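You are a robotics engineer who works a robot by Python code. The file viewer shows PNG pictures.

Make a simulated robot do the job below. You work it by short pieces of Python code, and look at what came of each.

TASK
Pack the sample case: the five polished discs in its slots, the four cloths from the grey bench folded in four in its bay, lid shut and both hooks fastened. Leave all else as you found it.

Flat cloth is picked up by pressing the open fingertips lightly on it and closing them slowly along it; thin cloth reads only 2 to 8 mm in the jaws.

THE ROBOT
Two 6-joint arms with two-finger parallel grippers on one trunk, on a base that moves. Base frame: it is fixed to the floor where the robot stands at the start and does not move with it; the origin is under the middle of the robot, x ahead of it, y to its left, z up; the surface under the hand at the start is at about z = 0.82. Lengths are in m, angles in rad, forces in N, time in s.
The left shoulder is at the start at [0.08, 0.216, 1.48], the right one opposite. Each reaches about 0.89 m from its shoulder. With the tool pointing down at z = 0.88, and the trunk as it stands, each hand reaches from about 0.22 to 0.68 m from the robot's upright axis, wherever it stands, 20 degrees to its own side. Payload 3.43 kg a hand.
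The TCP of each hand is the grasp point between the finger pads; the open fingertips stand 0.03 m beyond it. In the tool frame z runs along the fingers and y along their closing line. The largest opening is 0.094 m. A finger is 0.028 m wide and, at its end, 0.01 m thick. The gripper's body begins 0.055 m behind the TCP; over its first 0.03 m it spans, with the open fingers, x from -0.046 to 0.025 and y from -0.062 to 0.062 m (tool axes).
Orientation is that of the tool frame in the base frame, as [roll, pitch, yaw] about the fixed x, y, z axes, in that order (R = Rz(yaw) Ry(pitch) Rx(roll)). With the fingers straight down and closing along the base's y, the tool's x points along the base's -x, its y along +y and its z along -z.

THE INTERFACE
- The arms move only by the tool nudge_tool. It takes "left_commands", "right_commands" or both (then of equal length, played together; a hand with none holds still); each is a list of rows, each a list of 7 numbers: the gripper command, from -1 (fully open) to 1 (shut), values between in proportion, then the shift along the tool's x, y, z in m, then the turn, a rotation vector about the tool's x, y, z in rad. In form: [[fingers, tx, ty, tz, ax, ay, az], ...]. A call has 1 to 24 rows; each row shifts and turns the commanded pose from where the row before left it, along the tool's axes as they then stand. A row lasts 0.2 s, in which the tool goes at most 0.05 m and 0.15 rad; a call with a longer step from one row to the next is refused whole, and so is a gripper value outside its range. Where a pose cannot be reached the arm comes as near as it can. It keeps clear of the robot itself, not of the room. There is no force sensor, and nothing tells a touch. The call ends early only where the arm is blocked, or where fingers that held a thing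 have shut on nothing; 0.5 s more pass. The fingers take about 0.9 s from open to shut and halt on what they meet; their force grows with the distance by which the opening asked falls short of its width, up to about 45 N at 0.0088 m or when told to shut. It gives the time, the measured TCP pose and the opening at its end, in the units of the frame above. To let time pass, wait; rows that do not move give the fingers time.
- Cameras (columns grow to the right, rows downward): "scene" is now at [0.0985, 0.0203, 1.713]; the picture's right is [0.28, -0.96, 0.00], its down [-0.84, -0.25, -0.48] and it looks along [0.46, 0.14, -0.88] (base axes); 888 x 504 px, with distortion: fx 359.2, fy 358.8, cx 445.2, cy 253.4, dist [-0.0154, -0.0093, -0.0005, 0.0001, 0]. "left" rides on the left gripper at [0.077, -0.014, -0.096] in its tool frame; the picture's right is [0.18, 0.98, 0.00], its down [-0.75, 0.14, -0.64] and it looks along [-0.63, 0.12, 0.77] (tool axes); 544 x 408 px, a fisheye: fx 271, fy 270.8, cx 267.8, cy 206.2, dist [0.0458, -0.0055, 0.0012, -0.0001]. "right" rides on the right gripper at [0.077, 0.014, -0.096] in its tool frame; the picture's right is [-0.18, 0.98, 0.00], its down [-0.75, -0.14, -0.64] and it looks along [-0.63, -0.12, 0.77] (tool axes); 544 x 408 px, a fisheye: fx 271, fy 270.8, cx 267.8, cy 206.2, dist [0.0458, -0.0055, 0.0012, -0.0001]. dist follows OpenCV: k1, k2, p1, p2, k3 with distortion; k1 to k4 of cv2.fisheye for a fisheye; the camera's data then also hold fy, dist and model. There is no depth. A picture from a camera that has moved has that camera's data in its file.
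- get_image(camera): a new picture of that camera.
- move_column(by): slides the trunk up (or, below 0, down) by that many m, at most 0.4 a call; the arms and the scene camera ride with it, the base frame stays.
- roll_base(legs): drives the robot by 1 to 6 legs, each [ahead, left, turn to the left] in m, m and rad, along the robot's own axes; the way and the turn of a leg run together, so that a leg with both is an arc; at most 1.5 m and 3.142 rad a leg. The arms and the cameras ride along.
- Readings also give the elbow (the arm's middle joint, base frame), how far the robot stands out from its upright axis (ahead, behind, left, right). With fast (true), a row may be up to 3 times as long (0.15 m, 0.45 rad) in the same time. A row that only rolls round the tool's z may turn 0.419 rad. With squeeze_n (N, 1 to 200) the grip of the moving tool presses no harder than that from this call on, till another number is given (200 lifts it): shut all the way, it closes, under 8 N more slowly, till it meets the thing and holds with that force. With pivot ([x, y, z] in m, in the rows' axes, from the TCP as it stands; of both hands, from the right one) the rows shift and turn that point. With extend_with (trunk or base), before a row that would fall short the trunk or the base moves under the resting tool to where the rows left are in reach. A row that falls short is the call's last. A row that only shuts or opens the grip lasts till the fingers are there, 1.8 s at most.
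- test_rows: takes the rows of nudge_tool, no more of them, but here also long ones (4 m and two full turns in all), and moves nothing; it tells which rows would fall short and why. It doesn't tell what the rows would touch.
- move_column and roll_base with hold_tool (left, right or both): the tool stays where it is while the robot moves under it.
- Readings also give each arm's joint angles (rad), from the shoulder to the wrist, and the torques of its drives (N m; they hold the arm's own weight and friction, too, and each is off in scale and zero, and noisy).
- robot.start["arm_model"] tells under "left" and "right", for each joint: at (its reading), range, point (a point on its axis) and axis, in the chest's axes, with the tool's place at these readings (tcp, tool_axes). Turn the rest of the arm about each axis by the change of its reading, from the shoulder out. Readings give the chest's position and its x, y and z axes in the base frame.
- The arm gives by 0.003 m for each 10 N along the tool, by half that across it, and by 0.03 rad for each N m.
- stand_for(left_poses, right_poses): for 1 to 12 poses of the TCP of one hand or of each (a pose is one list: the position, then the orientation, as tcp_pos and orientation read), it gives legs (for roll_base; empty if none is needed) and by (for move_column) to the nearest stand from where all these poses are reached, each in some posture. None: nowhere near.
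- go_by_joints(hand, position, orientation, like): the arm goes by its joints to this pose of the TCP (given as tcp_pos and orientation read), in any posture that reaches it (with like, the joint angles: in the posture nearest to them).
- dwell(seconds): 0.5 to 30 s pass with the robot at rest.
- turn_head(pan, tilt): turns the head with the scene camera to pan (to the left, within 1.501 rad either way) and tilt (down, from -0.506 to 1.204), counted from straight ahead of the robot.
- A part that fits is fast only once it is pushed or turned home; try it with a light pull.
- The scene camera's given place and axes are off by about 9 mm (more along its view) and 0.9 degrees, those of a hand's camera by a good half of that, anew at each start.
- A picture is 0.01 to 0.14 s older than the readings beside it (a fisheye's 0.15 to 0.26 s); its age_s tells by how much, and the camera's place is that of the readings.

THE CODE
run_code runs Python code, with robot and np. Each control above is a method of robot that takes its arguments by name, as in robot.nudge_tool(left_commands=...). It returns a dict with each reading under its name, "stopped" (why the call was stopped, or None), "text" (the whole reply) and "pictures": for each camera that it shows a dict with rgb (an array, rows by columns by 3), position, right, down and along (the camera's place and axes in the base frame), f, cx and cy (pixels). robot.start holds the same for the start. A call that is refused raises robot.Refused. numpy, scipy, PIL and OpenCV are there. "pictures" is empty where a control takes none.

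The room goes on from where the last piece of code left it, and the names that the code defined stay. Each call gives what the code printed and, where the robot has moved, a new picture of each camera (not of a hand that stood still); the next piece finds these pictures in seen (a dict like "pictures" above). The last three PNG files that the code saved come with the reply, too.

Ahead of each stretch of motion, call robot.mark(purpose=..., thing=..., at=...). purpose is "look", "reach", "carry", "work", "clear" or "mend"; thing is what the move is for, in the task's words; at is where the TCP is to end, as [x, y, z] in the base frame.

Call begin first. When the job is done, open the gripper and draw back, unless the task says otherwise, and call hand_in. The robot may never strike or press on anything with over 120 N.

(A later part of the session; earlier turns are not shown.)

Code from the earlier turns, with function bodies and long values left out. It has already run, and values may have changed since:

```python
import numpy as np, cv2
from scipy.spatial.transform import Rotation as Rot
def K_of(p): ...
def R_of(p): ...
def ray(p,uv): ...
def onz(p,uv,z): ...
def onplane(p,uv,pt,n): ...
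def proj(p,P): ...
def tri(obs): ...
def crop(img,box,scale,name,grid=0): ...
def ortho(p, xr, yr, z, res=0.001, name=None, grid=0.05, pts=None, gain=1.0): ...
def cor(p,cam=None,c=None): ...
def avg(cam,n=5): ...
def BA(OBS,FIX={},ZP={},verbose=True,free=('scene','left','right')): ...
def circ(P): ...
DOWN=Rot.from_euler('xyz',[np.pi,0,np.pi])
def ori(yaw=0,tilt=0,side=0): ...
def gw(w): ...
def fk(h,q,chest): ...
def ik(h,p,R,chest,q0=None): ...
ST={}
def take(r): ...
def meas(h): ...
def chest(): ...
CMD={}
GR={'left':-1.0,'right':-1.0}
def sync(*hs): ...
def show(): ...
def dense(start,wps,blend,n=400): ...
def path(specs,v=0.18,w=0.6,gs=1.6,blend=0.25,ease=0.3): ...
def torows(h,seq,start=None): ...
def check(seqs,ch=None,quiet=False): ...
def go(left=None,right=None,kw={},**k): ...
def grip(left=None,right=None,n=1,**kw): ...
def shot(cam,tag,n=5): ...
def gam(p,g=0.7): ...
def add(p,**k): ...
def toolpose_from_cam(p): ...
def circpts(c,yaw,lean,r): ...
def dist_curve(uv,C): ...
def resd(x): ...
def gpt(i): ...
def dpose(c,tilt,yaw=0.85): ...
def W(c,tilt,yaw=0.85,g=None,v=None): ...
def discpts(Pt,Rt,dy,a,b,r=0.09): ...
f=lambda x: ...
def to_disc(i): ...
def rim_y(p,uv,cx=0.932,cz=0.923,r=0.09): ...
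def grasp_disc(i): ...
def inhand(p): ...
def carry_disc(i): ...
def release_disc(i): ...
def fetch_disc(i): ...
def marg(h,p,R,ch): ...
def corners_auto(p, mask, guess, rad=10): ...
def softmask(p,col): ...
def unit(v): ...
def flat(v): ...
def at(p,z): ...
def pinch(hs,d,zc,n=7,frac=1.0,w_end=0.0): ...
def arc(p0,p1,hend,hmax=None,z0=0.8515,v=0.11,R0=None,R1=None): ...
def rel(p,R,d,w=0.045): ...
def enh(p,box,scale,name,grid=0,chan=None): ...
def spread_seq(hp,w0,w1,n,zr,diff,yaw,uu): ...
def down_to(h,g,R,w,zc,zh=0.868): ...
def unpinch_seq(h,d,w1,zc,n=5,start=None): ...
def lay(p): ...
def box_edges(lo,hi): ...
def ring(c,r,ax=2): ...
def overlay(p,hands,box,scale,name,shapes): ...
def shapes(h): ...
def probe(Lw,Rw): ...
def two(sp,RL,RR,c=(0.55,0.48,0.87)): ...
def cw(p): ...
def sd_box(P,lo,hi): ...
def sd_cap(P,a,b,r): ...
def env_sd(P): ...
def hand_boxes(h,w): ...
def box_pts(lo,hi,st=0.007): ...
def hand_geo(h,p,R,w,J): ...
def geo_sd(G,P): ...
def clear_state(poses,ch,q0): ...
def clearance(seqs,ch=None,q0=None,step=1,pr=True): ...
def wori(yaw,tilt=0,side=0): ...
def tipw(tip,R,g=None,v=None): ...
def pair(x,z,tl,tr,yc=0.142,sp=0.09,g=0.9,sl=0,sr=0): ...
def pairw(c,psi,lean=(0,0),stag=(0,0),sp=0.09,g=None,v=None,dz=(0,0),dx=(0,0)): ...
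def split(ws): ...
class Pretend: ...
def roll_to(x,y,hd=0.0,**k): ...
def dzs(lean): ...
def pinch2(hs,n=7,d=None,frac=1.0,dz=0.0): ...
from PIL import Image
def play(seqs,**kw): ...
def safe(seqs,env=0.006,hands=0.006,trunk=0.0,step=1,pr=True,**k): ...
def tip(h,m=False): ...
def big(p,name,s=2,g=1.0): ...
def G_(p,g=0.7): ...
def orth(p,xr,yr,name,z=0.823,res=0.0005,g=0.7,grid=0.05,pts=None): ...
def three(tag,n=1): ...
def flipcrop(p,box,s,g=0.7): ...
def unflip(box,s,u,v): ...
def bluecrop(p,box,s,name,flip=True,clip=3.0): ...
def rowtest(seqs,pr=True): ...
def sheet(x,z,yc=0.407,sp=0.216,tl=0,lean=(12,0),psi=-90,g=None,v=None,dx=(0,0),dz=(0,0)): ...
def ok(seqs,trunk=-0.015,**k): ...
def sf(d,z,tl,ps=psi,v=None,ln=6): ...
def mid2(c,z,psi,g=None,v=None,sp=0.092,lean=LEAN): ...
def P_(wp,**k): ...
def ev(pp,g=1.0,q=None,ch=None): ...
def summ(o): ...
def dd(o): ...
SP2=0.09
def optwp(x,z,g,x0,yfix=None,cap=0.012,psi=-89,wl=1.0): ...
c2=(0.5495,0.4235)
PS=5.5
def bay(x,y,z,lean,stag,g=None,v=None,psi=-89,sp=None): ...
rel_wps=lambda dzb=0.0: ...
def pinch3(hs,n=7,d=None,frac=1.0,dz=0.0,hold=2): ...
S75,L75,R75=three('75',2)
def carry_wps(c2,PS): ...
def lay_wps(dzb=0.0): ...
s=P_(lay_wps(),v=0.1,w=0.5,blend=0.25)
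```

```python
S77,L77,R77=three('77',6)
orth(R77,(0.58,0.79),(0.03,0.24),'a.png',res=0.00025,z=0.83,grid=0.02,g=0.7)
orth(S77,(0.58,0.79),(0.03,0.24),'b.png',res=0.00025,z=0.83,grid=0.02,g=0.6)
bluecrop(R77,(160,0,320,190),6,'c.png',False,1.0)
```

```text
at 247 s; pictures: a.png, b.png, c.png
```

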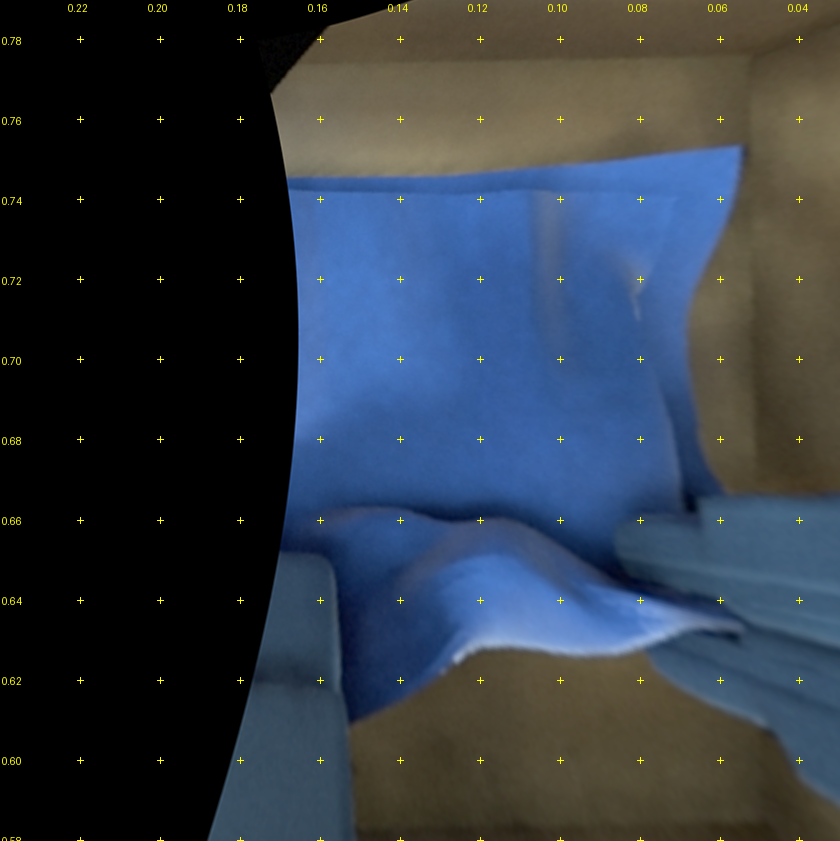

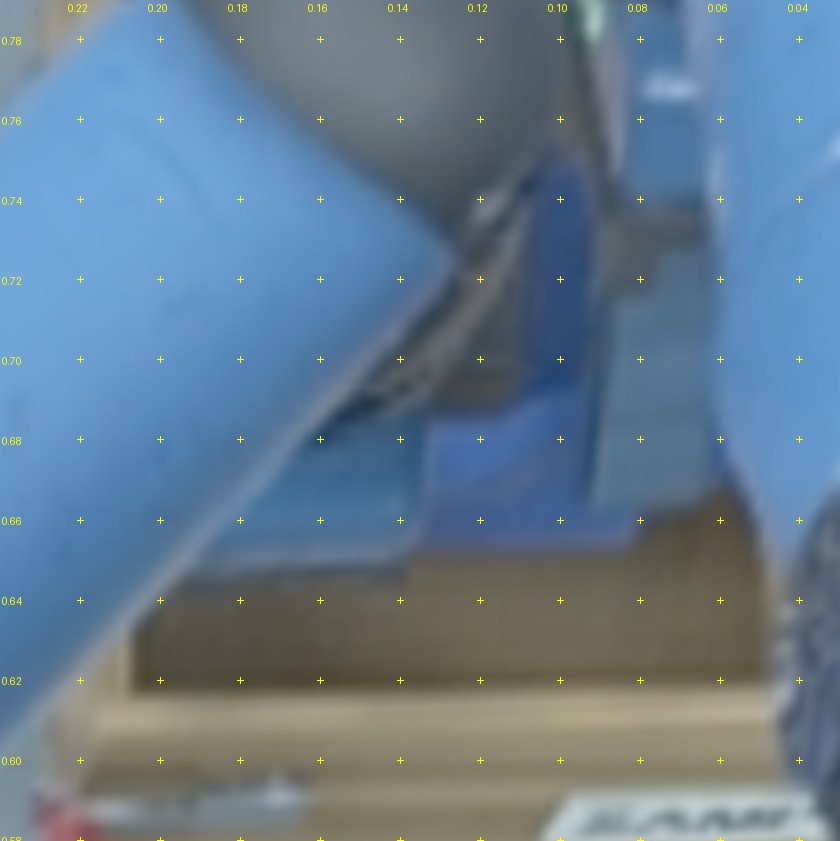

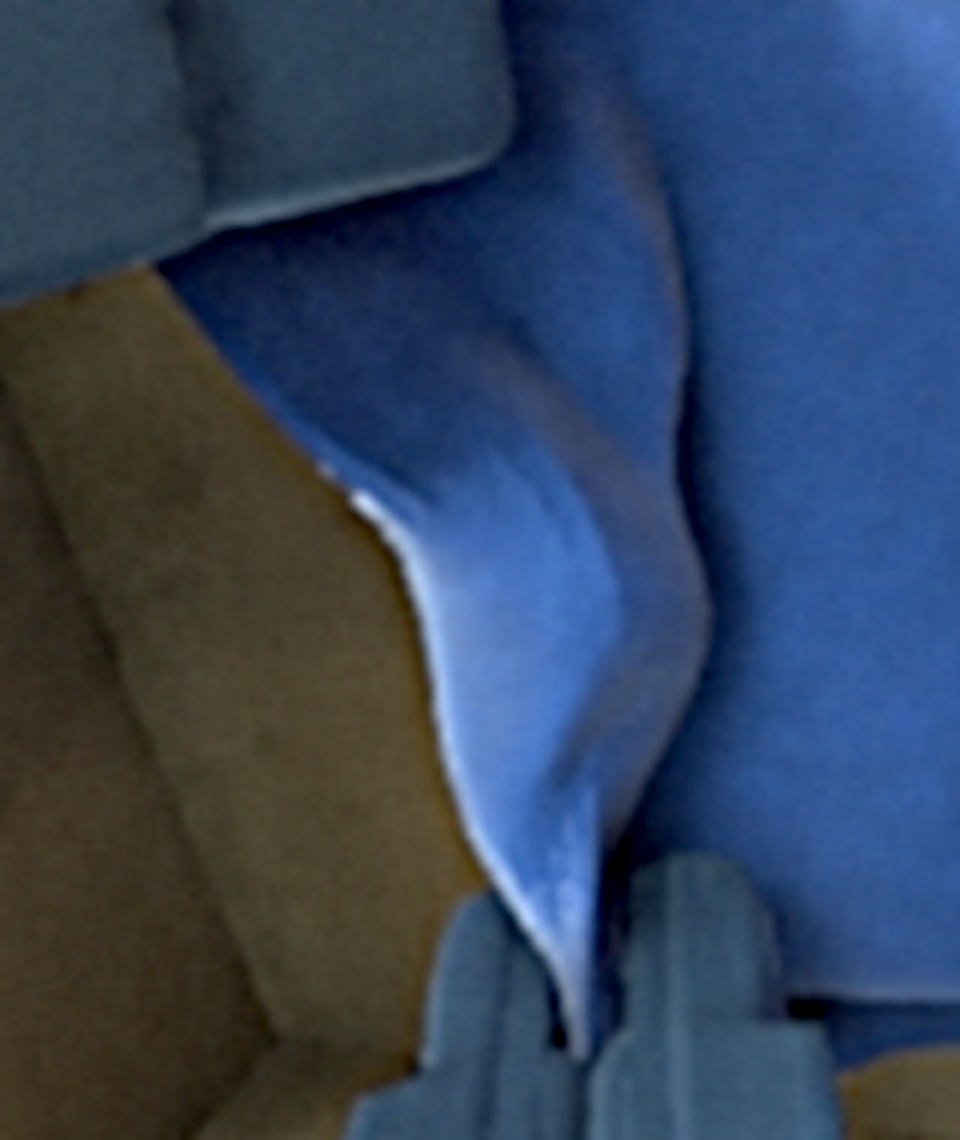

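```python
S77=shot('scene','S77',12)
a=S77['rgb'][245:285,520:570].astype(np.float32)
a=cv2.resize(a,None,fx=22,fy=22,interpolation=cv2.INTER_CUBIC)
a=np.clip((a-15)/130,0,1)**0.8*255
Image.fromarray(a.astype(np.uint8)).save('a.png')
for z in (0.83,0.86,0.89): print(z,onz(cor(S77),(551,271.5),z),onz(cor(S77),(533,272),z))
print(proj(cor(S77),np.array([tip('right',1),tip('left',1),tip('right',1)+CMD['right'][1].apply([0,0,-0.04]),tip('left',1)+CMD['left'][1].apply([0,0,-0.04])])))
a=L77['rgb'][185:265,295:375].astype(np.float32)
a=cv2.resize(a,None,fx=11,fy=11,interpolation=cv2.INTER_CUBIC)
a=np.clip((a-10)/130,0,1)**0.8*255
Image.fromarray(a.astype(np.uint8)).save('b.png')
```

```text
0.83 [[0.6547 0.0808 0.83  ]] [[0.6515 0.1287 0.83  ]]
0.86 [[0.6409 0.0894 0.86  ]] [[0.6378 0.1356 0.86  ]]
0.89 [[0.627  0.0979 0.89  ]] [[0.6241 0.1425 0.89  ]]
[[550.5788 265.1487]
 [516.3821 264.5054]
 [551.6235 252.8996]
 [517.0826 260.0122]]
at 247 s; pictures: a.png, b.png
```

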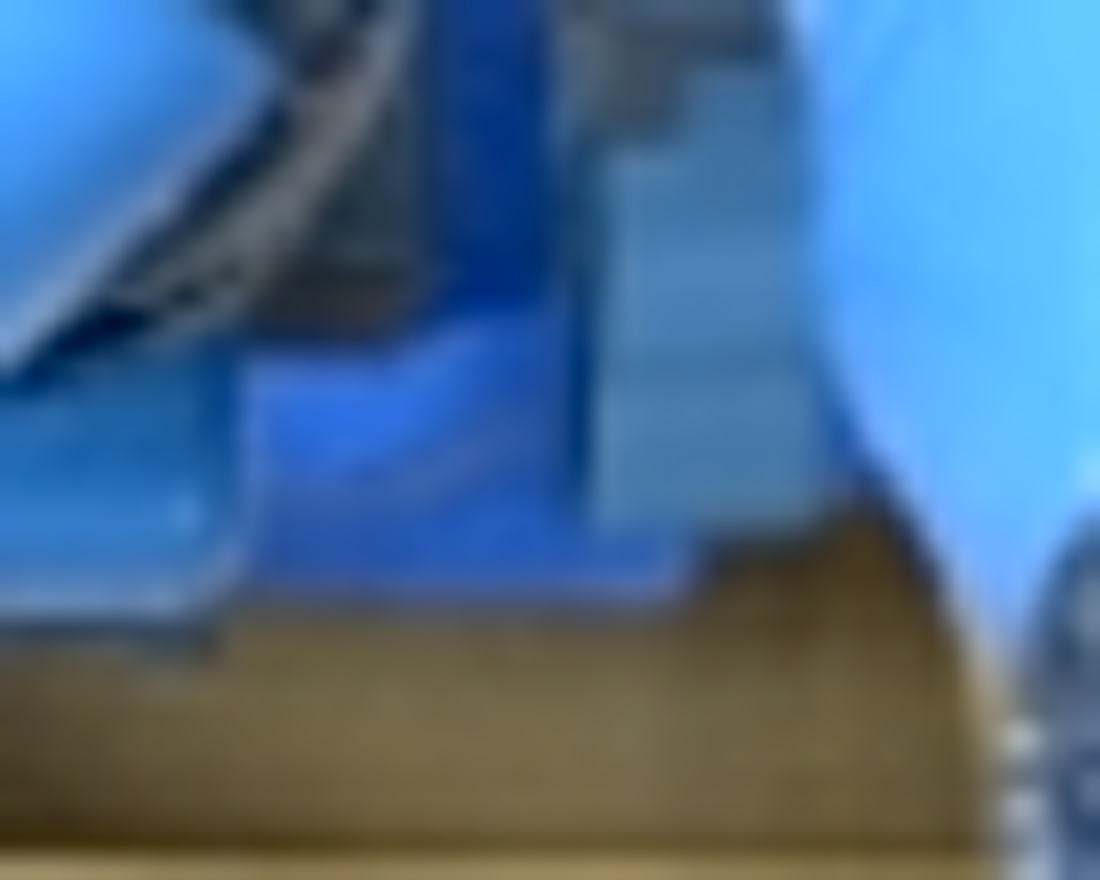

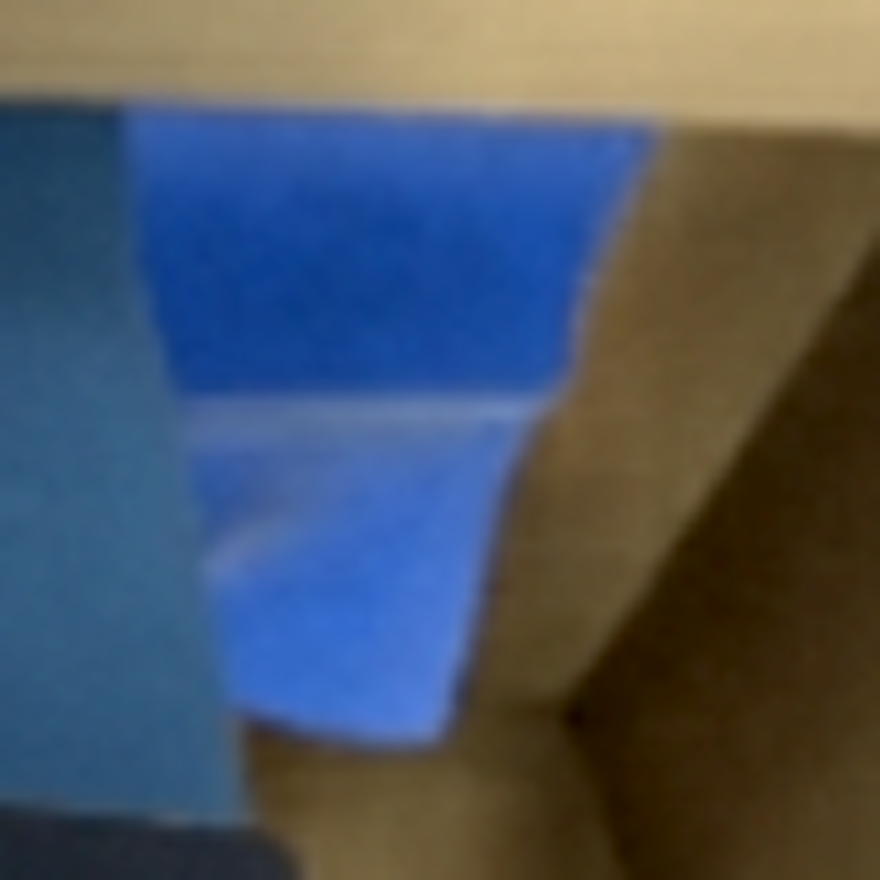

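```python
qb={h:np.array(ST[h+'_joint angles']) for h in('left','right')}
optwp(0.757,0.912,1.0,[18,1,32,0,27],0.136);optwp(0.70,0.903,1.0,[20,2,20,-12,27],0.136);optwp(0.652,0.857,1.0,[7,6,8,-27,26.5]);optwp(0.616,0.86,gw(0.016),[11,4,2,-31,27]);optwp(0.765,0.937,1.0,[25,0,28,5,27],0.135)
```

```text
(0.757, 0.912) [ 0.3  1.8 71.3  1.6] 0.123 {'left:joint': (0.379, 'J3'), 'left:env': (0.011, 'tipA-back'), 'right:joint': (0.434, 'J5'), 'right:env': (0.002, 'tipA-back'), 'hands': (0.041, 'l.body-r.body')}
(0.7, 0.903) [ 24.8   3.5  17.4 -16.3] 0.128 {'left:joint': (0.946, 'J5'), 'left:env': (0.012, 'finB-leftwall'), 'right:joint': (0.223, 'J5'), 'right:env': (0.012, 'plug-discs'), 'hands': (0.012, 'r.cam-l.body')}
(0.652, 0.857) [  7.7   4.    6.8 -27.1] 0.134 {'left:joint': (0.78, 'J5'), 'left:env': (0.012, 'body-leftwall'), 'right:joint': (0.285, 'J5'), 'right:env': (0.012, 'plug-slots'), 'hands': (0.012, 'r.cam-l.body')}
(0.616, 0.86) [  5.6   4.4  -4.2 -38.3] 0.143 {'left:joint': (0.607, 'J5'), 'left:env': (0.011, 'finA-leftwall'), 'right:joint': (0.281, 'J3'), 'right:env': (0.012, 'plug-slots'), 'hands': (0.012, 'r.cam-l.body')}
(0.765, 0.937) [15.2 -6.4 29.6 15.2] 0.147 {'left:joint': (1.01, 'J5'), 'left:env': (0.011, 'tipB-back'), 'right:joint': (0.528, 'J5'), 'right:env': (0.011, 'tipA-lid'), 'hands': (0.012, 'r.cam-l.body')}
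at 247 s; pictures: none, as the robot has not moved
```

```python
def lay2(dzb=0.0):
    return [bay(0.752,0.133,0.911+dzb,(19,2),(27,-6),v=0.04),bay(0.698,0.131,0.902+dzb,(21,3),(17,-16),v=0.06),bay(0.648,0.134,0.857+dzb,(7,4),(6,-28),v=0.06)]
wp=[bay(0.688,0.135,0.89,(14,4),(14,-20),v=0.09),bay(0.725,0.135,0.933,(22,1),(23,-7),v=0.09),bay(0.756,0.135,0.934,(22,0),(28,-1),v=0.06)]+lay2()
s=P_(wp,v=0.1,w=0.5,blend=0.2)
if ok(s,env=0.005):
    robot.mark(purpose='mend',thing='blue cloth',at=[0.648,0.134,0.885])
    play(s); show()
    S78,L78,R78=three('78',3)
    orth(R78,(0.58,0.79),(0.03,0.24),'a.png',res=0.00025,z=0.83,grid=0.02,g=0.7)
    orth(S78,(0.58,0.79),(0.03,0.24),'b.png',res=0.00025,z=0.83,grid=0.02,g=0.6)
```

```text
n=22 left:joint 0.762 J5@21; left:env 0.005 tipA-back@9; right:joint 0.220 J5@4; right:env 0.005 tipA-back@9; hands 0.009 r.cam-l.body@5
UNSAFE [('left:env', np.float64(0.005), 'tipA-back', 9)]
at 247 s; pictures: scene
```

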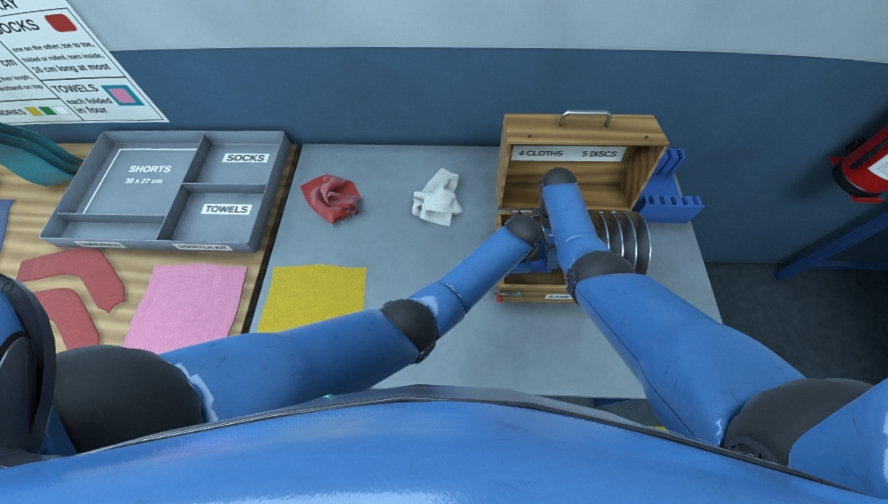

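```python
if ok(s,env=0.004):
    robot.mark(purpose='mend',thing='blue cloth',at=[0.648,0.134,0.885])
    play(s); show()
    S78,L78,R78=three('78',3)
    orth(R78,(0.58,0.79),(0.03,0.24),'a.png',res=0.00025,z=0.83,grid=0.02,g=0.7)
    orth(S78,(0.58,0.79),(0.03,0.24),'b.png',res=0.00025,z=0.83,grid=0.02,g=0.6)
```

```text
n=22 left:joint 0.762 J5@21; left:env 0.005 tipA-back@9; right:joint 0.220 J5@4; right:env 0.005 tipA-back@9; hands 0.009 r.cam-l.body@5
left tcp [0.6429 0.1821 0.8871] err mm [-1.1 -0.5  0.5] rot [ 0.005 -0.004  0.001] w 0.0037 q [-0.717, 0.485, 0.0, 0.925, 0.016, -1.25, -0.841] tq [0.32, 18.25, 0.16, 6.81, -0.08, 0.06, -0.12]
right tcp [0.6628 0.0924 0.8839] err mm [0.  1.1 0.5] rot [ 0.003 -0.003 -0.001] w 0.0043 q [0.002, 0.586, 0.0, 0.667, -0.08, -1.738, 1.536] tq [-0.08, 17.04, 0.76, 4.93, -0.12, -1.08, 0.08]
clock 252.1 base [0.1554, 0.3319, -0.003] chest [0.1575, 0.3272, 1.4803] stopped None
at 252 s; pictures: scene, right, left, a.png, b.png
```

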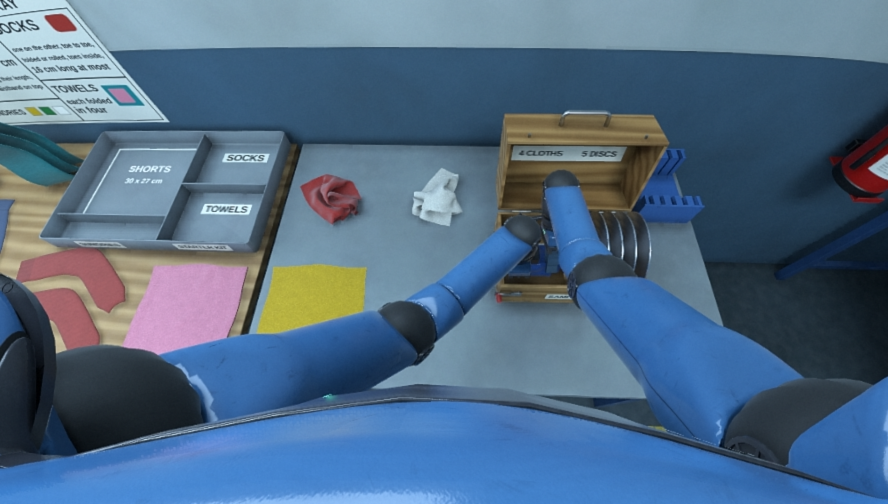

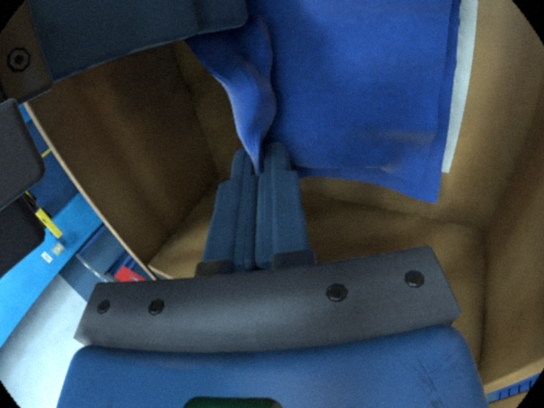

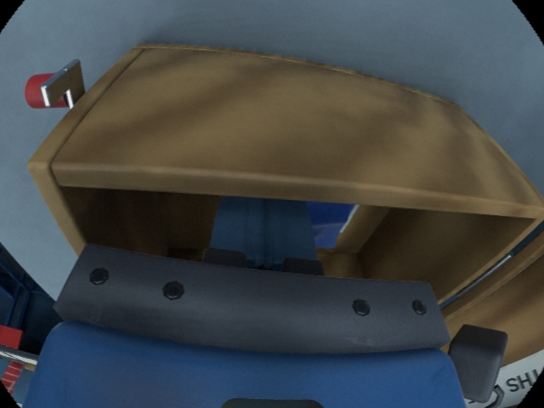

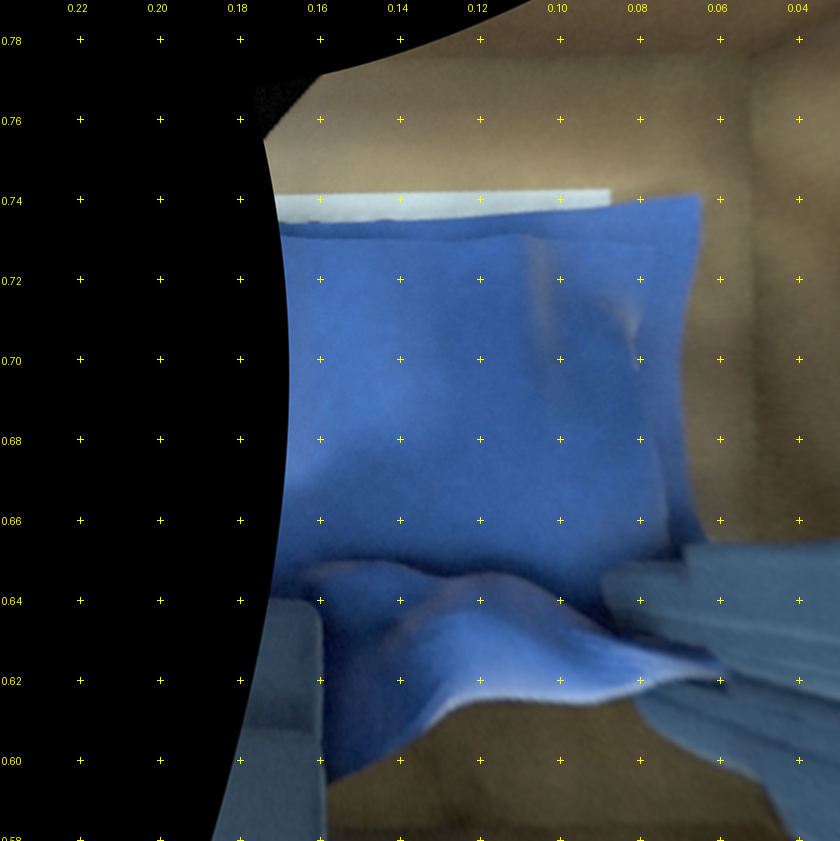

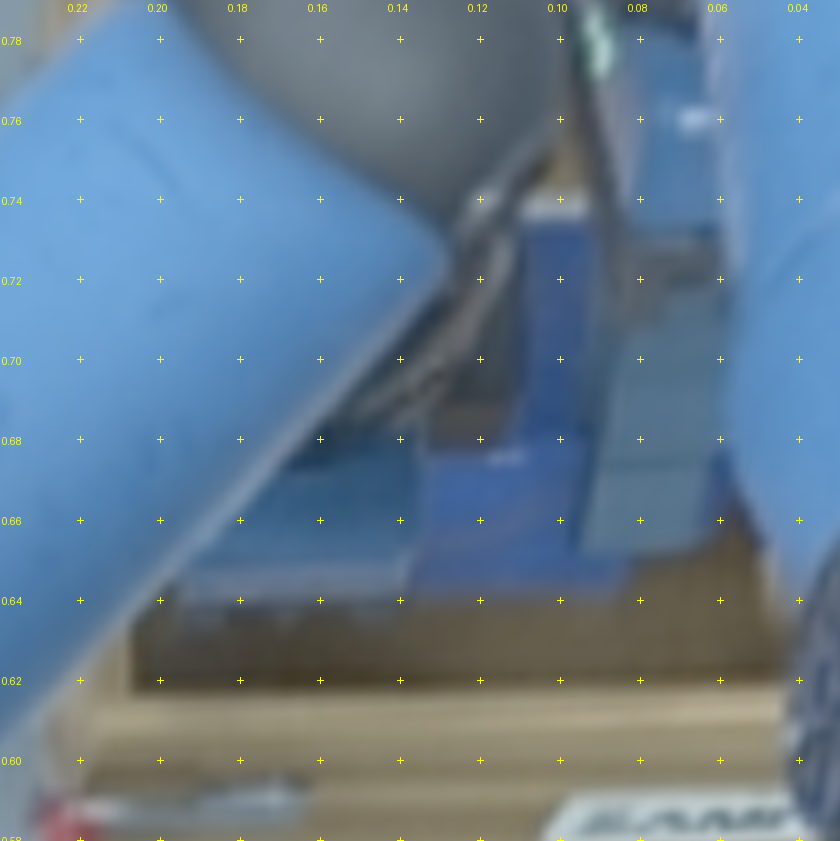

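```python
def rel2(dzb=0.0):
    return [bay(0.643,0.135,0.856+dzb,(7,4),(5,-29),g=gw(0.016),v=0.015),bay(0.614,0.142,0.855+dzb,(6,4),(-4,-37),g=gw(0.016),v=0.04)]
def out_wps():
    return [bay(0.622,0.14,0.90,(12,3),(2,-30),v=0.08),bay(0.635,0.16,0.96,(28,-2),(10,-5),v=0.12)]
s=P_(rel2()+out_wps(),v=0.1,w=0.5,blend=0.2)
if ok(s,env=0.005):
    robot.mark(purpose='clear',thing='blue cloth',at=[0.635,0.16,0.99])
    play(s); show()
    S79,L79,R79=three('79',3)
    orth(R79,(0.58,0.79),(0.03,0.24),'a.png',res=0.00025,z=0.83,grid=0.02,g=0.7)
    orth(L79,(0.58,0.79),(0.03,0.24),'b.png',res=0.00025,z=0.83,grid=0.02,g=0.6)
```

```text
n=14 left:joint 0.568 J5@8; left:env 0.010 finB-front@5; right:ik -0.002 @9; right:joint 0.000 J5@9; right:env 0.008 plug-slots@3; hands 0.001 r.cam-l.body@10
UNSAFE [('right:ik', np.float64(-0.002), '', 9), ('right:joint', np.float64(0.0), 'J5', 9), ('hands', np.float64(0.001), 'r.cam-l.body', 10)]
right hand would fall short: row 10 (row 10: joint 5 at its end (1 is at the shoulder); short by 0.008 m and 0.052 rad; no clear posture reaches the last pose from here; it does with the base 0.071 m ahead and 0.071 to the left; it does with the tool turned by [0.262, 0.0, -0.017] rad about the base axes; with extend_with the robot looks for a place from which the rows are in reach)
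at 252 s; pictures: scene
```

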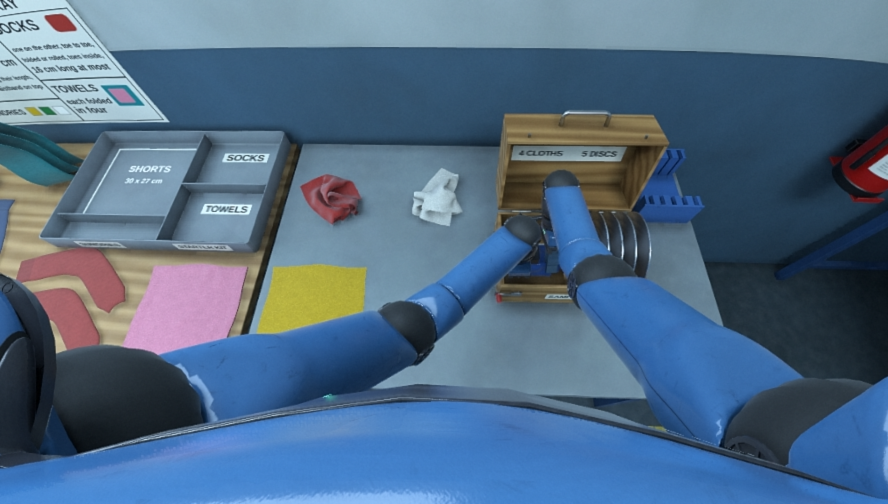

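```python
def hb(h,x,y,z,lean,stag,g=None,v=None,psi=-89):
    R=Rot.from_euler('z',psi,degrees=True)*Rot.from_euler('x',stag,degrees=True)*Rot.from_euler('y',-lean,degrees=True)*DOWN
    return tipw((x,y,z),R,g,v)
def out_wps():
    return [[hb('left',0.62,0.186,0.915,18,6,v=0.12),hb('right',0.628,0.098,0.878,3,-27)],
            [hb('left',0.61,0.235,0.965,24,10,v=0.15),hb('right',0.65,0.105,0.915,0,-12)],
            [hb('left',0.60,0.32,0.97,15,10,v=0.18),hb('right',0.665,0.11,0.95,0,0)]]
s=P_(rel2()+out_wps(),v=0.1,w=0.5,blend=0.2)
if ok(s,env=0.005):
    robot.mark(purpose='clear',thing='blue cloth',at=[0.665,0.11,0.98])
    play(s); show()
    S79,L79,R79=three('79',3)
    orth(R79,(0.58,0.79),(0.03,0.24),'a.png',res=0.00025,z=0.83,grid=0.02,g=0.7)
    orth(S79,(0.58,0.79),(0.03,0.24),'b.png',res=0.00025,z=0.83,grid=0.02,g=0.6)
```

```text
n=14 left:joint 0.363 J5@13; left:env 0.009 tipB-leftwall@8; left:trunk 0.059 fore@8; right:joint 0.098 J5@9; right:env 0.008 plug-slots@3; hands 0.011 r.cam-l.body@4
left tcp [0.5937 0.3278 0.9988] err mm [-1.1  0.1  0.3] rot [-0.002  0.001  0.003] w 0.0163 q [-0.464, 0.03, 0.0, 1.892, 0.154, -1.644, -1.072] tq [-0.17, 10.57, 0.22, 7.75, 0.14, 0.36, -0.05]
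right tcp [0.6634 0.1105 0.9811] err mm [-1.6  0.5  1.1] rot [ 0.002  0.    -0.   ] w 0.0163 q [-0.002, 0.211, 0.0, 1.642, 0.002, -1.852, 1.552] tq [0.11, 12.27, 0.83, 5.84, 0.02, -0.11, 0.12]
clock 255.4 base [0.1554, 0.3319, -0.003] chest [0.1572, 0.3275, 1.4803] stopped None
at 255 s; pictures: scene, right, left, a.png, b.png
```

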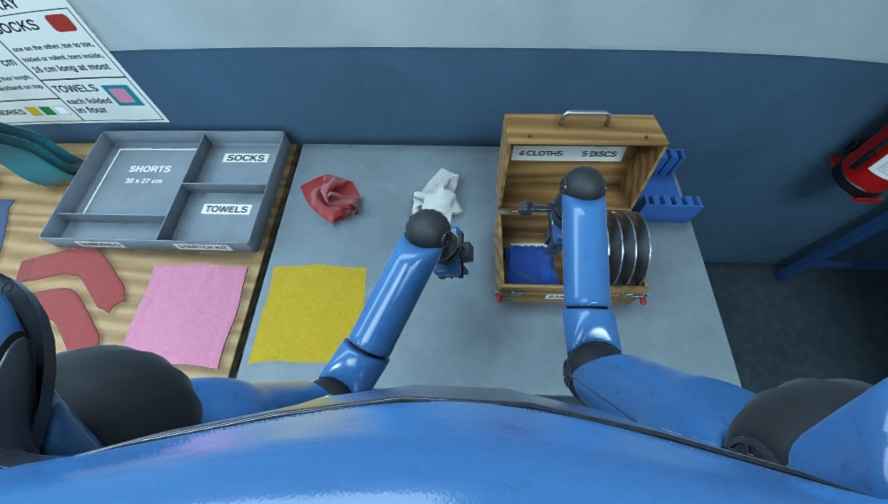

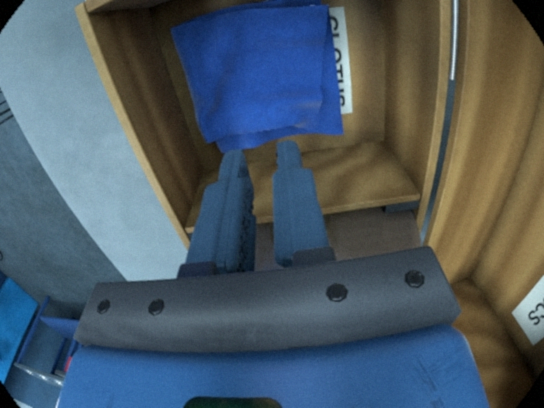

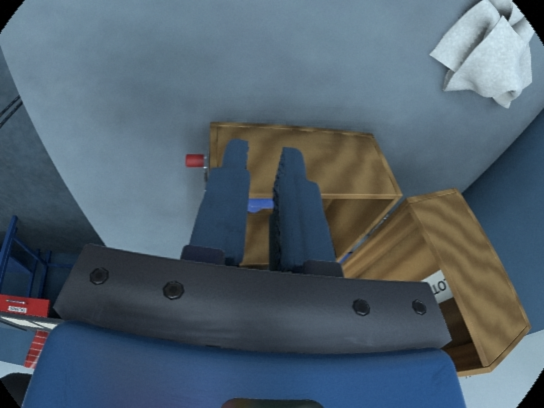

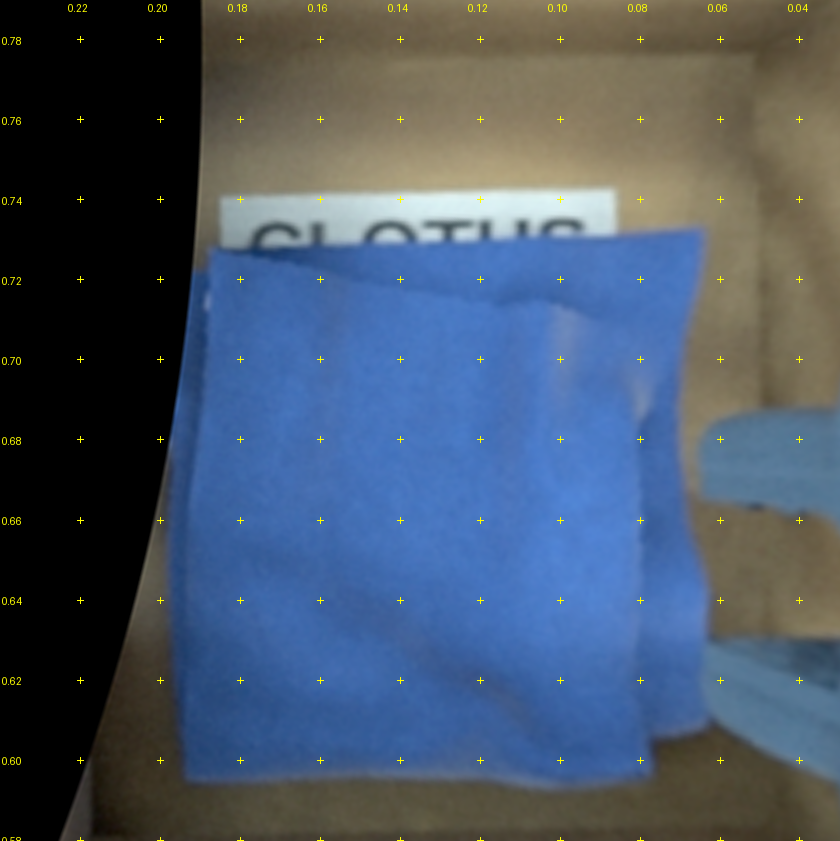

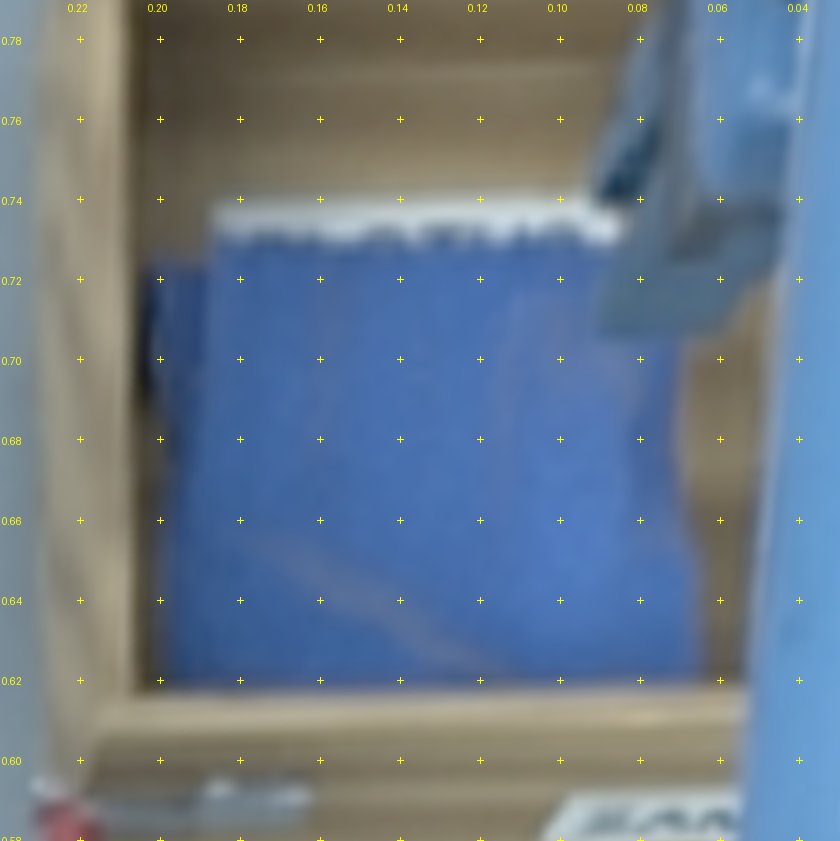

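```python
open('helpers.py','a').write('''
SP2=0.09; LEAN=(30,-2)
def mid2(c,z,psi,g=None,v=None,sp=0.092,lean=LEAN): return pairw((c[0],c[1],z),psi,lean=lean,sp=sp,g=g,v=v,dz=dzs(lean))
def bay(x,y,z,lean,stag,g=None,v=None,psi=-89,sp=None): return pairw((x,y,z),psi,lean=lean,stag=stag,sp=sp or SP2,g=g,v=v)
''')
S80=shot('scene','S80',8)
orth(S80,(0.35,0.70),(0.53,0.88),'a.png',res=0.0004,z=0.821,g=0.9)
orth(S80,(0.75,1.05),(0.28,0.86),'b.png',res=0.0004,z=0.83,g=0.9)
m=softmask(S80,'yellow'); 
q=cor(S80); img=ortho(q,(0.35,0.70),(0.53,0.88),0.821,0.0005).astype(float)
yl=(img[...,0]+img[...,1])/2-img[...,2]; th=(np.median(yl[250:450,250:450])+np.median(yl[10:40,200:500]))/2
M=yl>th
xs=np.arange(0.70,0.35,-0.0005); ys=np.arange(0.88,0.53,-0.0005)
for x in (0.40,0.46,0.50,0.52,0.54,0.58,0.64):
    i=np.argmin(abs(xs-x)); j=np.where(M[i]&(ys<0.845))[0]; print('x',x,'y',round(ys[j.min()],4),round(ys[j.max()],4))
for y in (0.585,0.60,0.65,0.70,0.75,0.81,0.825):
    j=np.argmin(abs(ys-y)); i=np.where(M[:,j])[0]; print('y',y,'x',round(xs[i.max()],4),round(xs[i.min()],4),round((xs[i.max()]+xs[i.min()])/2,4))
```

```text
x 0.4 y 0.8325 0.639
x 0.46 y 0.8325 0.6045
x 0.5 y 0.833 0.586
x 0.52 y 0.833 0.579
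x 0.54 y 0.832 0.5725
x 0.58 y 0.8305 0.574
x 0.64 y 0.8365 0.579
y 0.585 x 0.503 0.654 0.5785
y 0.6 x 0.4625 0.6525 0.5575
y 0.65 x 0.3985 0.6535 0.526
y 0.7 x 0.396 0.659 0.5275
y 0.75 x 0.397 0.655 0.526
y 0.81 x 0.391 0.6495 0.5203
y 0.825 x 0.388 0.6475 0.5178
at 255 s; pictures: a.png, b.png
```

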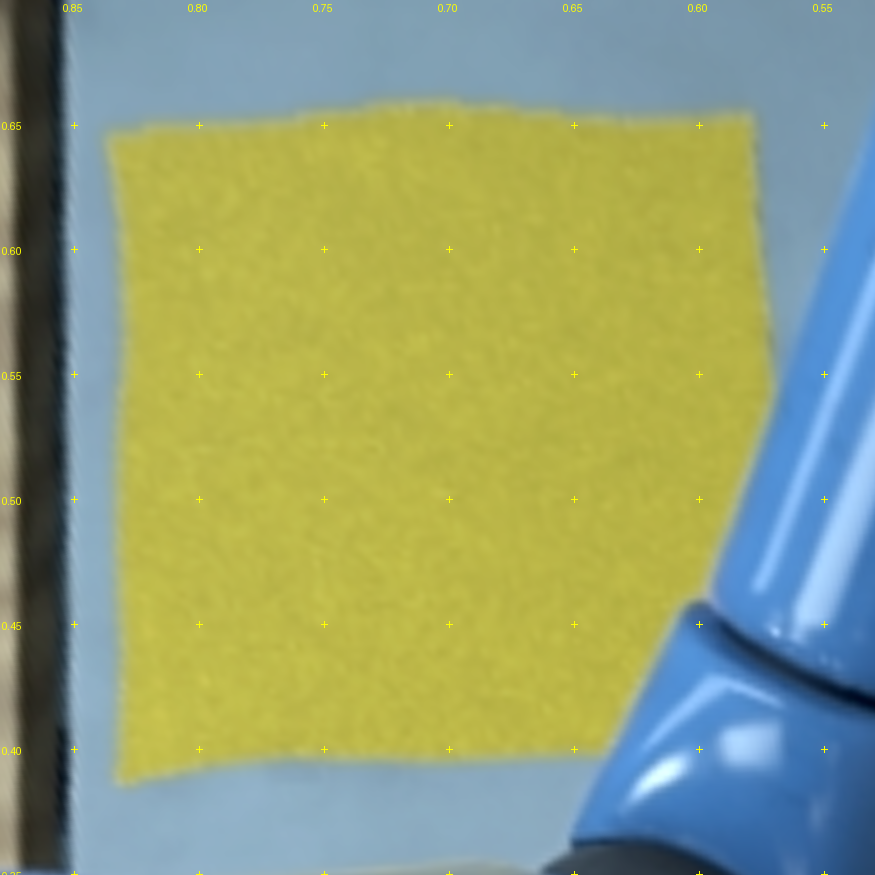

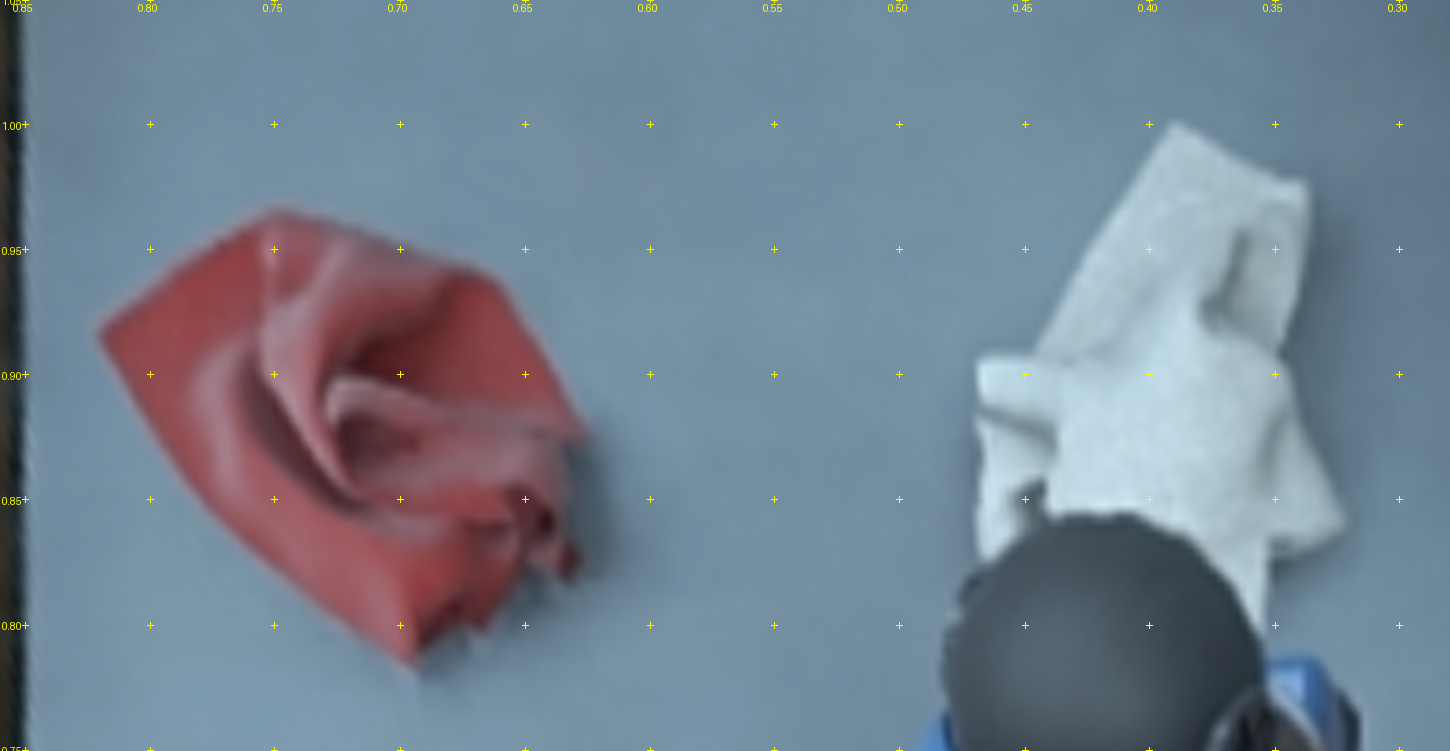

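```python
cY=(0.5215,0.7025); PY=-88.5; SPY=0.225
def yp(z,lean,g=None,v=None,c=cY,tl=0): return pairw((c[0],c[1],z),PY,lean=lean,stag=(tl,tl),sp=SPY,g=g,v=v,dz=dzs(lean))
for LY in [(0,-18),(0,-24)]:
    wp=[[hb('left',0.585,0.47,0.955,8,8,gw(0.03)),hb('right',0.62,0.25,0.96,-6,5,gw(0.03))],yp(0.87,LY,gw(0.046),c=(0.525,0.68)),yp(0.835,LY,v=0.1),yp(0.8275,LY,v=0.05),yp(0.8197,LY,v=0.025)]
    s=P_(wp,v=0.22,w=0.6); print(LY,ok(s,step=2),dzs(LY)); check(s)
```

```text
n=17 left:joint 0.260 J5@4; left:env 0.098 body-tray@16; left:table 0.024 finA@16; right:joint 0.161 J5@0; right:env 0.036 tipB-leftwall@2; right:table 0.022 finA@16; right:trunk 0.038 fore@14; hands 0.106 r.cam-l.plug@2
(0, -18) True (np.float64(0.0), np.float64(0.004017220926874316))
left rows 17 ik err 0.0000 margin 0.26 joint 5 at [0.574 0.512 0.974] elbow z min 1.116 max step 0.12 q end [ 0.77  0.12  0.    1.35 -0.   -1.47 -2.31]
right rows 17 ik err 0.0000 margin 0.16 joint 5 at [0.659 0.126 0.981] elbow z min 1.123 max step 0.14 q end [-0.95  0.51  0.    0.74  0.22 -1.01  2.4 ]
n=17 left:joint 0.260 J5@4; left:env 0.098 body-tray@16; left:table 0.024 finA@16; right:joint 0.161 J5@0; right:env 0.036 tipB-leftwall@2; right:table 0.021 finA@16; right:trunk 0.042 fore@16; hands 0.106 r.cam-l.plug@2
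(0, -24) True (np.float64(0.0), np.float64(0.005287576359985402))
left rows 17 ik err 0.0000 margin 0.26 joint 5 at [0.574 0.512 0.974] elbow z min 1.116 max step 0.12 q end [ 0.77  0.12  0.    1.35 -0.   -1.47 -2.31]
right rows 17 ik err 0.0000 margin 0.16 joint 5 at [0.659 0.126 0.981] elbow z min 1.123 max step 0.13 q end [-0.92  0.44  0.    0.83  0.32 -0.96  2.32]
at 255 s; pictures: scene
```

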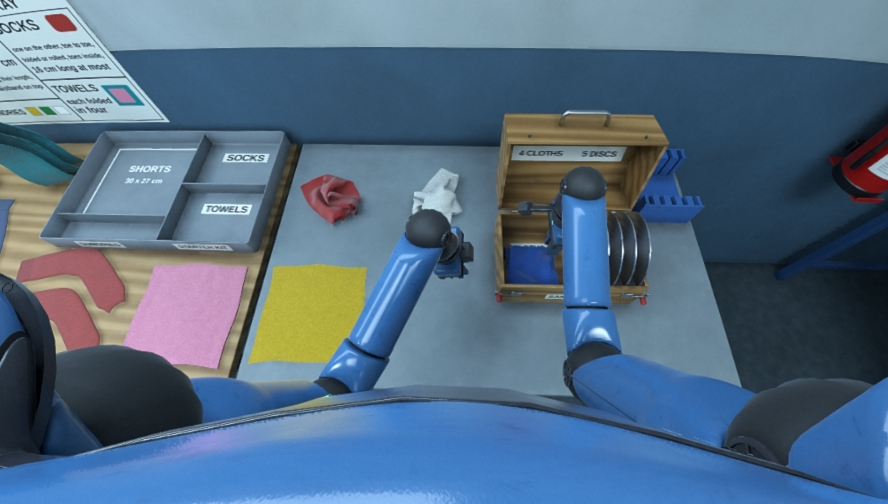

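```python
LY=(0,-18)
wp=[[hb('left',0.585,0.47,0.955,8,8,gw(0.03)),hb('right',0.62,0.25,0.96,-6,5,gw(0.03))],yp(0.87,LY,gw(0.046),c=(0.525,0.68)),yp(0.835,LY,v=0.1),yp(0.8275,LY,v=0.05),yp(0.8197,LY,v=0.025)]
s=P_(wp,v=0.22,w=0.6)
robot.mark(purpose='reach',thing='yellow cloth',at=[0.5215,0.7025,0.85])
play(s); show()
S81,L81,R81=three('81',1)
```

```text
left tcp [0.5164 0.8148 0.8518] err mm [-2.2 -0.2  2.1] rot [ 0.    -0.002 -0.002] w 0.0454 q [0.78, 0.112, 0.0, 1.361, 0.002, -1.473, -2.321] tq [0.07, 10.44, 0.15, 5.98, -0.07, 0.16, -0.05]
right tcp [0.5247 0.5823 0.8543] err mm [0.  1.5 2.1] rot [-0.002 -0.002 -0.003] w 0.0454 q [-0.958, 0.513, 0.0, 0.742, 0.216, -1.012, 2.409] tq [-0.36, 16.27, 0.79, 4.4, 0.25, 0.02, 0.06]
clock 259.0 base [0.1554, 0.3319, -0.003] chest [0.1567, 0.3269, 1.4805] stopped None
at 259 s; pictures: scene, right, left
```

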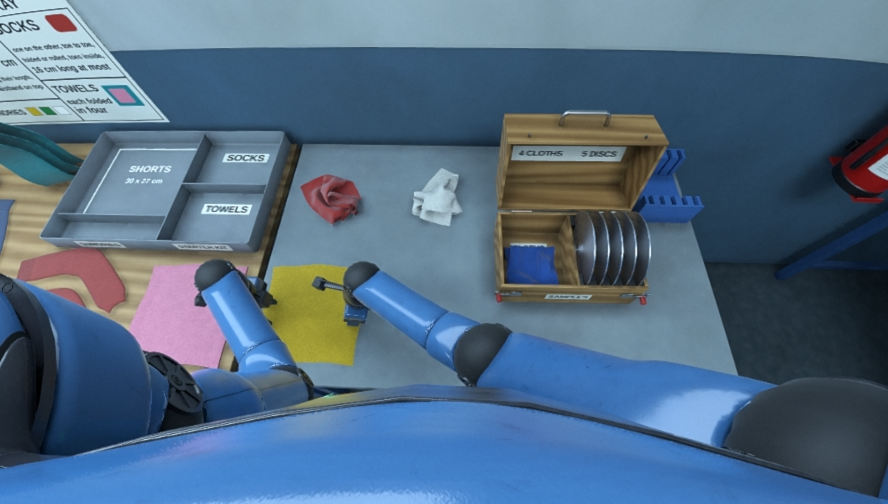

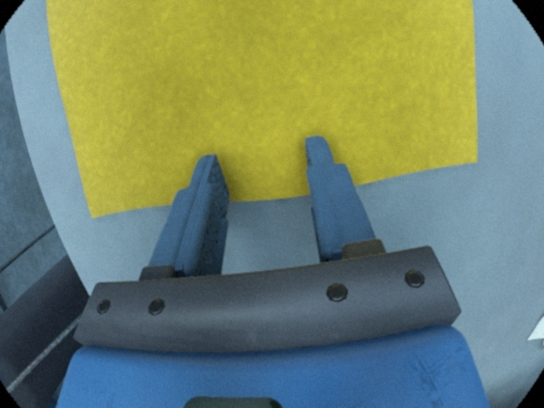

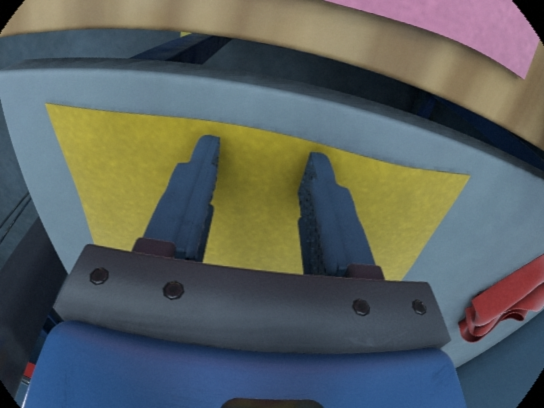

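```python
src6='''
def pinch3(hs,n=7,d=None,frac=1.0,dz=-0.0004,hold=2):
    s={}
    for h in hs:
        p,R=CMD[h]; w0=(1-GR[h])*0.047; seq=[]; dd=np.zeros(3) if d is None else (d[h] if isinstance(d,dict) else d)
        for i in range(1,n+1):
            w=w0*(1-i/n); seq.append((p+dd*(w0-max(w,0.003))/2*frac+[0,0,dz*i/n],R,gw(w)))
        for i in range(hold): seq.append((seq[-1][0]+[0,0,0.0001],R,1.0))
        s[h]=seq
    return play(s)
def hb(h,x,y,z,lean,stag,g=None,v=None,psi=-89):
    R=Rot.from_euler('z',psi,degrees=True)*Rot.from_euler('x',stag,degrees=True)*Rot.from_euler('y',-lean,degrees=True)*DOWN
    return tipw((x,y,z),R,g,v)
'''
exec(src6); open('helpers.py','a').write(src6)
robot.mark(purpose='work',thing='yellow cloth',at=[0.5215,0.7025,0.85])
pinch3(['left','right'],6); show()
def yq(x,y,z,tl,g=None,v=None,lean=(0,-12),sp=0.223): return pairw((x,y,z),-89,lean=lean,stag=(tl,tl),sp=sp,g=g,v=v,dz=(0,0.003))
wp=[yp(0.87,LY,v=0.07),yq(0.56,0.66,0.935,4,lean=(0,-16),v=0.13),yq(0.64,0.49,0.95,10),yq(0.668,0.42,0.94,12,v=0.12),yq(0.66,0.415,0.922,13,v=0.06),yq(0.59,0.415,0.91,15,v=0.09),yq(0.515,0.415,0.845,20,v=0.09)]
s=P_(wp,v=0.18,w=0.6,blend=0.35)
if min(ST['left_width'],ST['right_width'])>0.0012 and ok(s,step=2):
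    robot.mark(purpose='work',thing='yellow cloth',at=[0.505,0.415,0.873])
    play(s); show()
    S82,L82,R82=three('82',2)
    orth(S82,(0.40,0.72),(0.24,0.60),'a.png',res=0.0004,z=0.822,g=0.9)
    orth(R82,(0.40,0.72),(0.24,0.60),'b.png',res=0.0004,z=0.822,g=1.1)
```

```text
left tcp [0.5162 0.8146 0.8518] err mm [-2.4 -0.4  2.3] rot [ 0.    -0.006  0.   ] w 0.0027 q [0.782, 0.11, 0.0, 1.363, 0.005, -1.47, -2.323] tq [0.3, 9.57, 0.17, 5.79, -0.06, 0.21, -0.05]
right tcp [0.5246 0.5824 0.8543] err mm [-0.1  1.6  2.3] rot [ 0.007 -0.003 -0.001] w 0.0021 q [-0.956, 0.51, 0.0, 0.747, 0.223, -1.007, 2.402] tq [-0.11, 15.11, 0.5, 4.1, -0.08, -0.11, 0.12]
clock 266.8 base [0.1554, 0.3319, -0.003] chest [0.1563, 0.3268, 1.4803] stopped None
n=29 left:joint 0.236 J5@8; left:env 0.098 body-tray@0; left:table 0.028 finA@0; right:joint 0.436 J5@12; right:env 0.037 body-hookL@28; right:table 0.026 finA@0; right:trunk 0.038 fore@2; hands 0.103 r.cam-l.fore@4
left tcp [0.502  0.5254 0.8729] err mm [-0.8 -0.9 -0.3] rot [ 0.004 -0.001  0.004] w 0.0027 q [-0.094, -0.429, 0.0, 1.897, -0.049, -1.119, -1.438] tq [0.15, 1.01, 0.19, 7.47, -0.09, 0.57, -0.08]
right tcp [0.5062 0.2986 0.8754] err mm [-0.8  1.5 -0.2] rot [-0.003 -0.002 -0.003] w 0.0021 q [-0.625, -0.284, 0.0, 1.789, -0.024, -1.1, 2.145] tq [-0.28, 4.17, 0.74, 6.18, -0.01, 0.44, 0.11]
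clock 274.0 base [0.1554, 0.3319, -0.003] chest [0.1571, 0.3275, 1.4803] stopped None
at 274 s; pictures: scene, right, left, a.png, b.png
```

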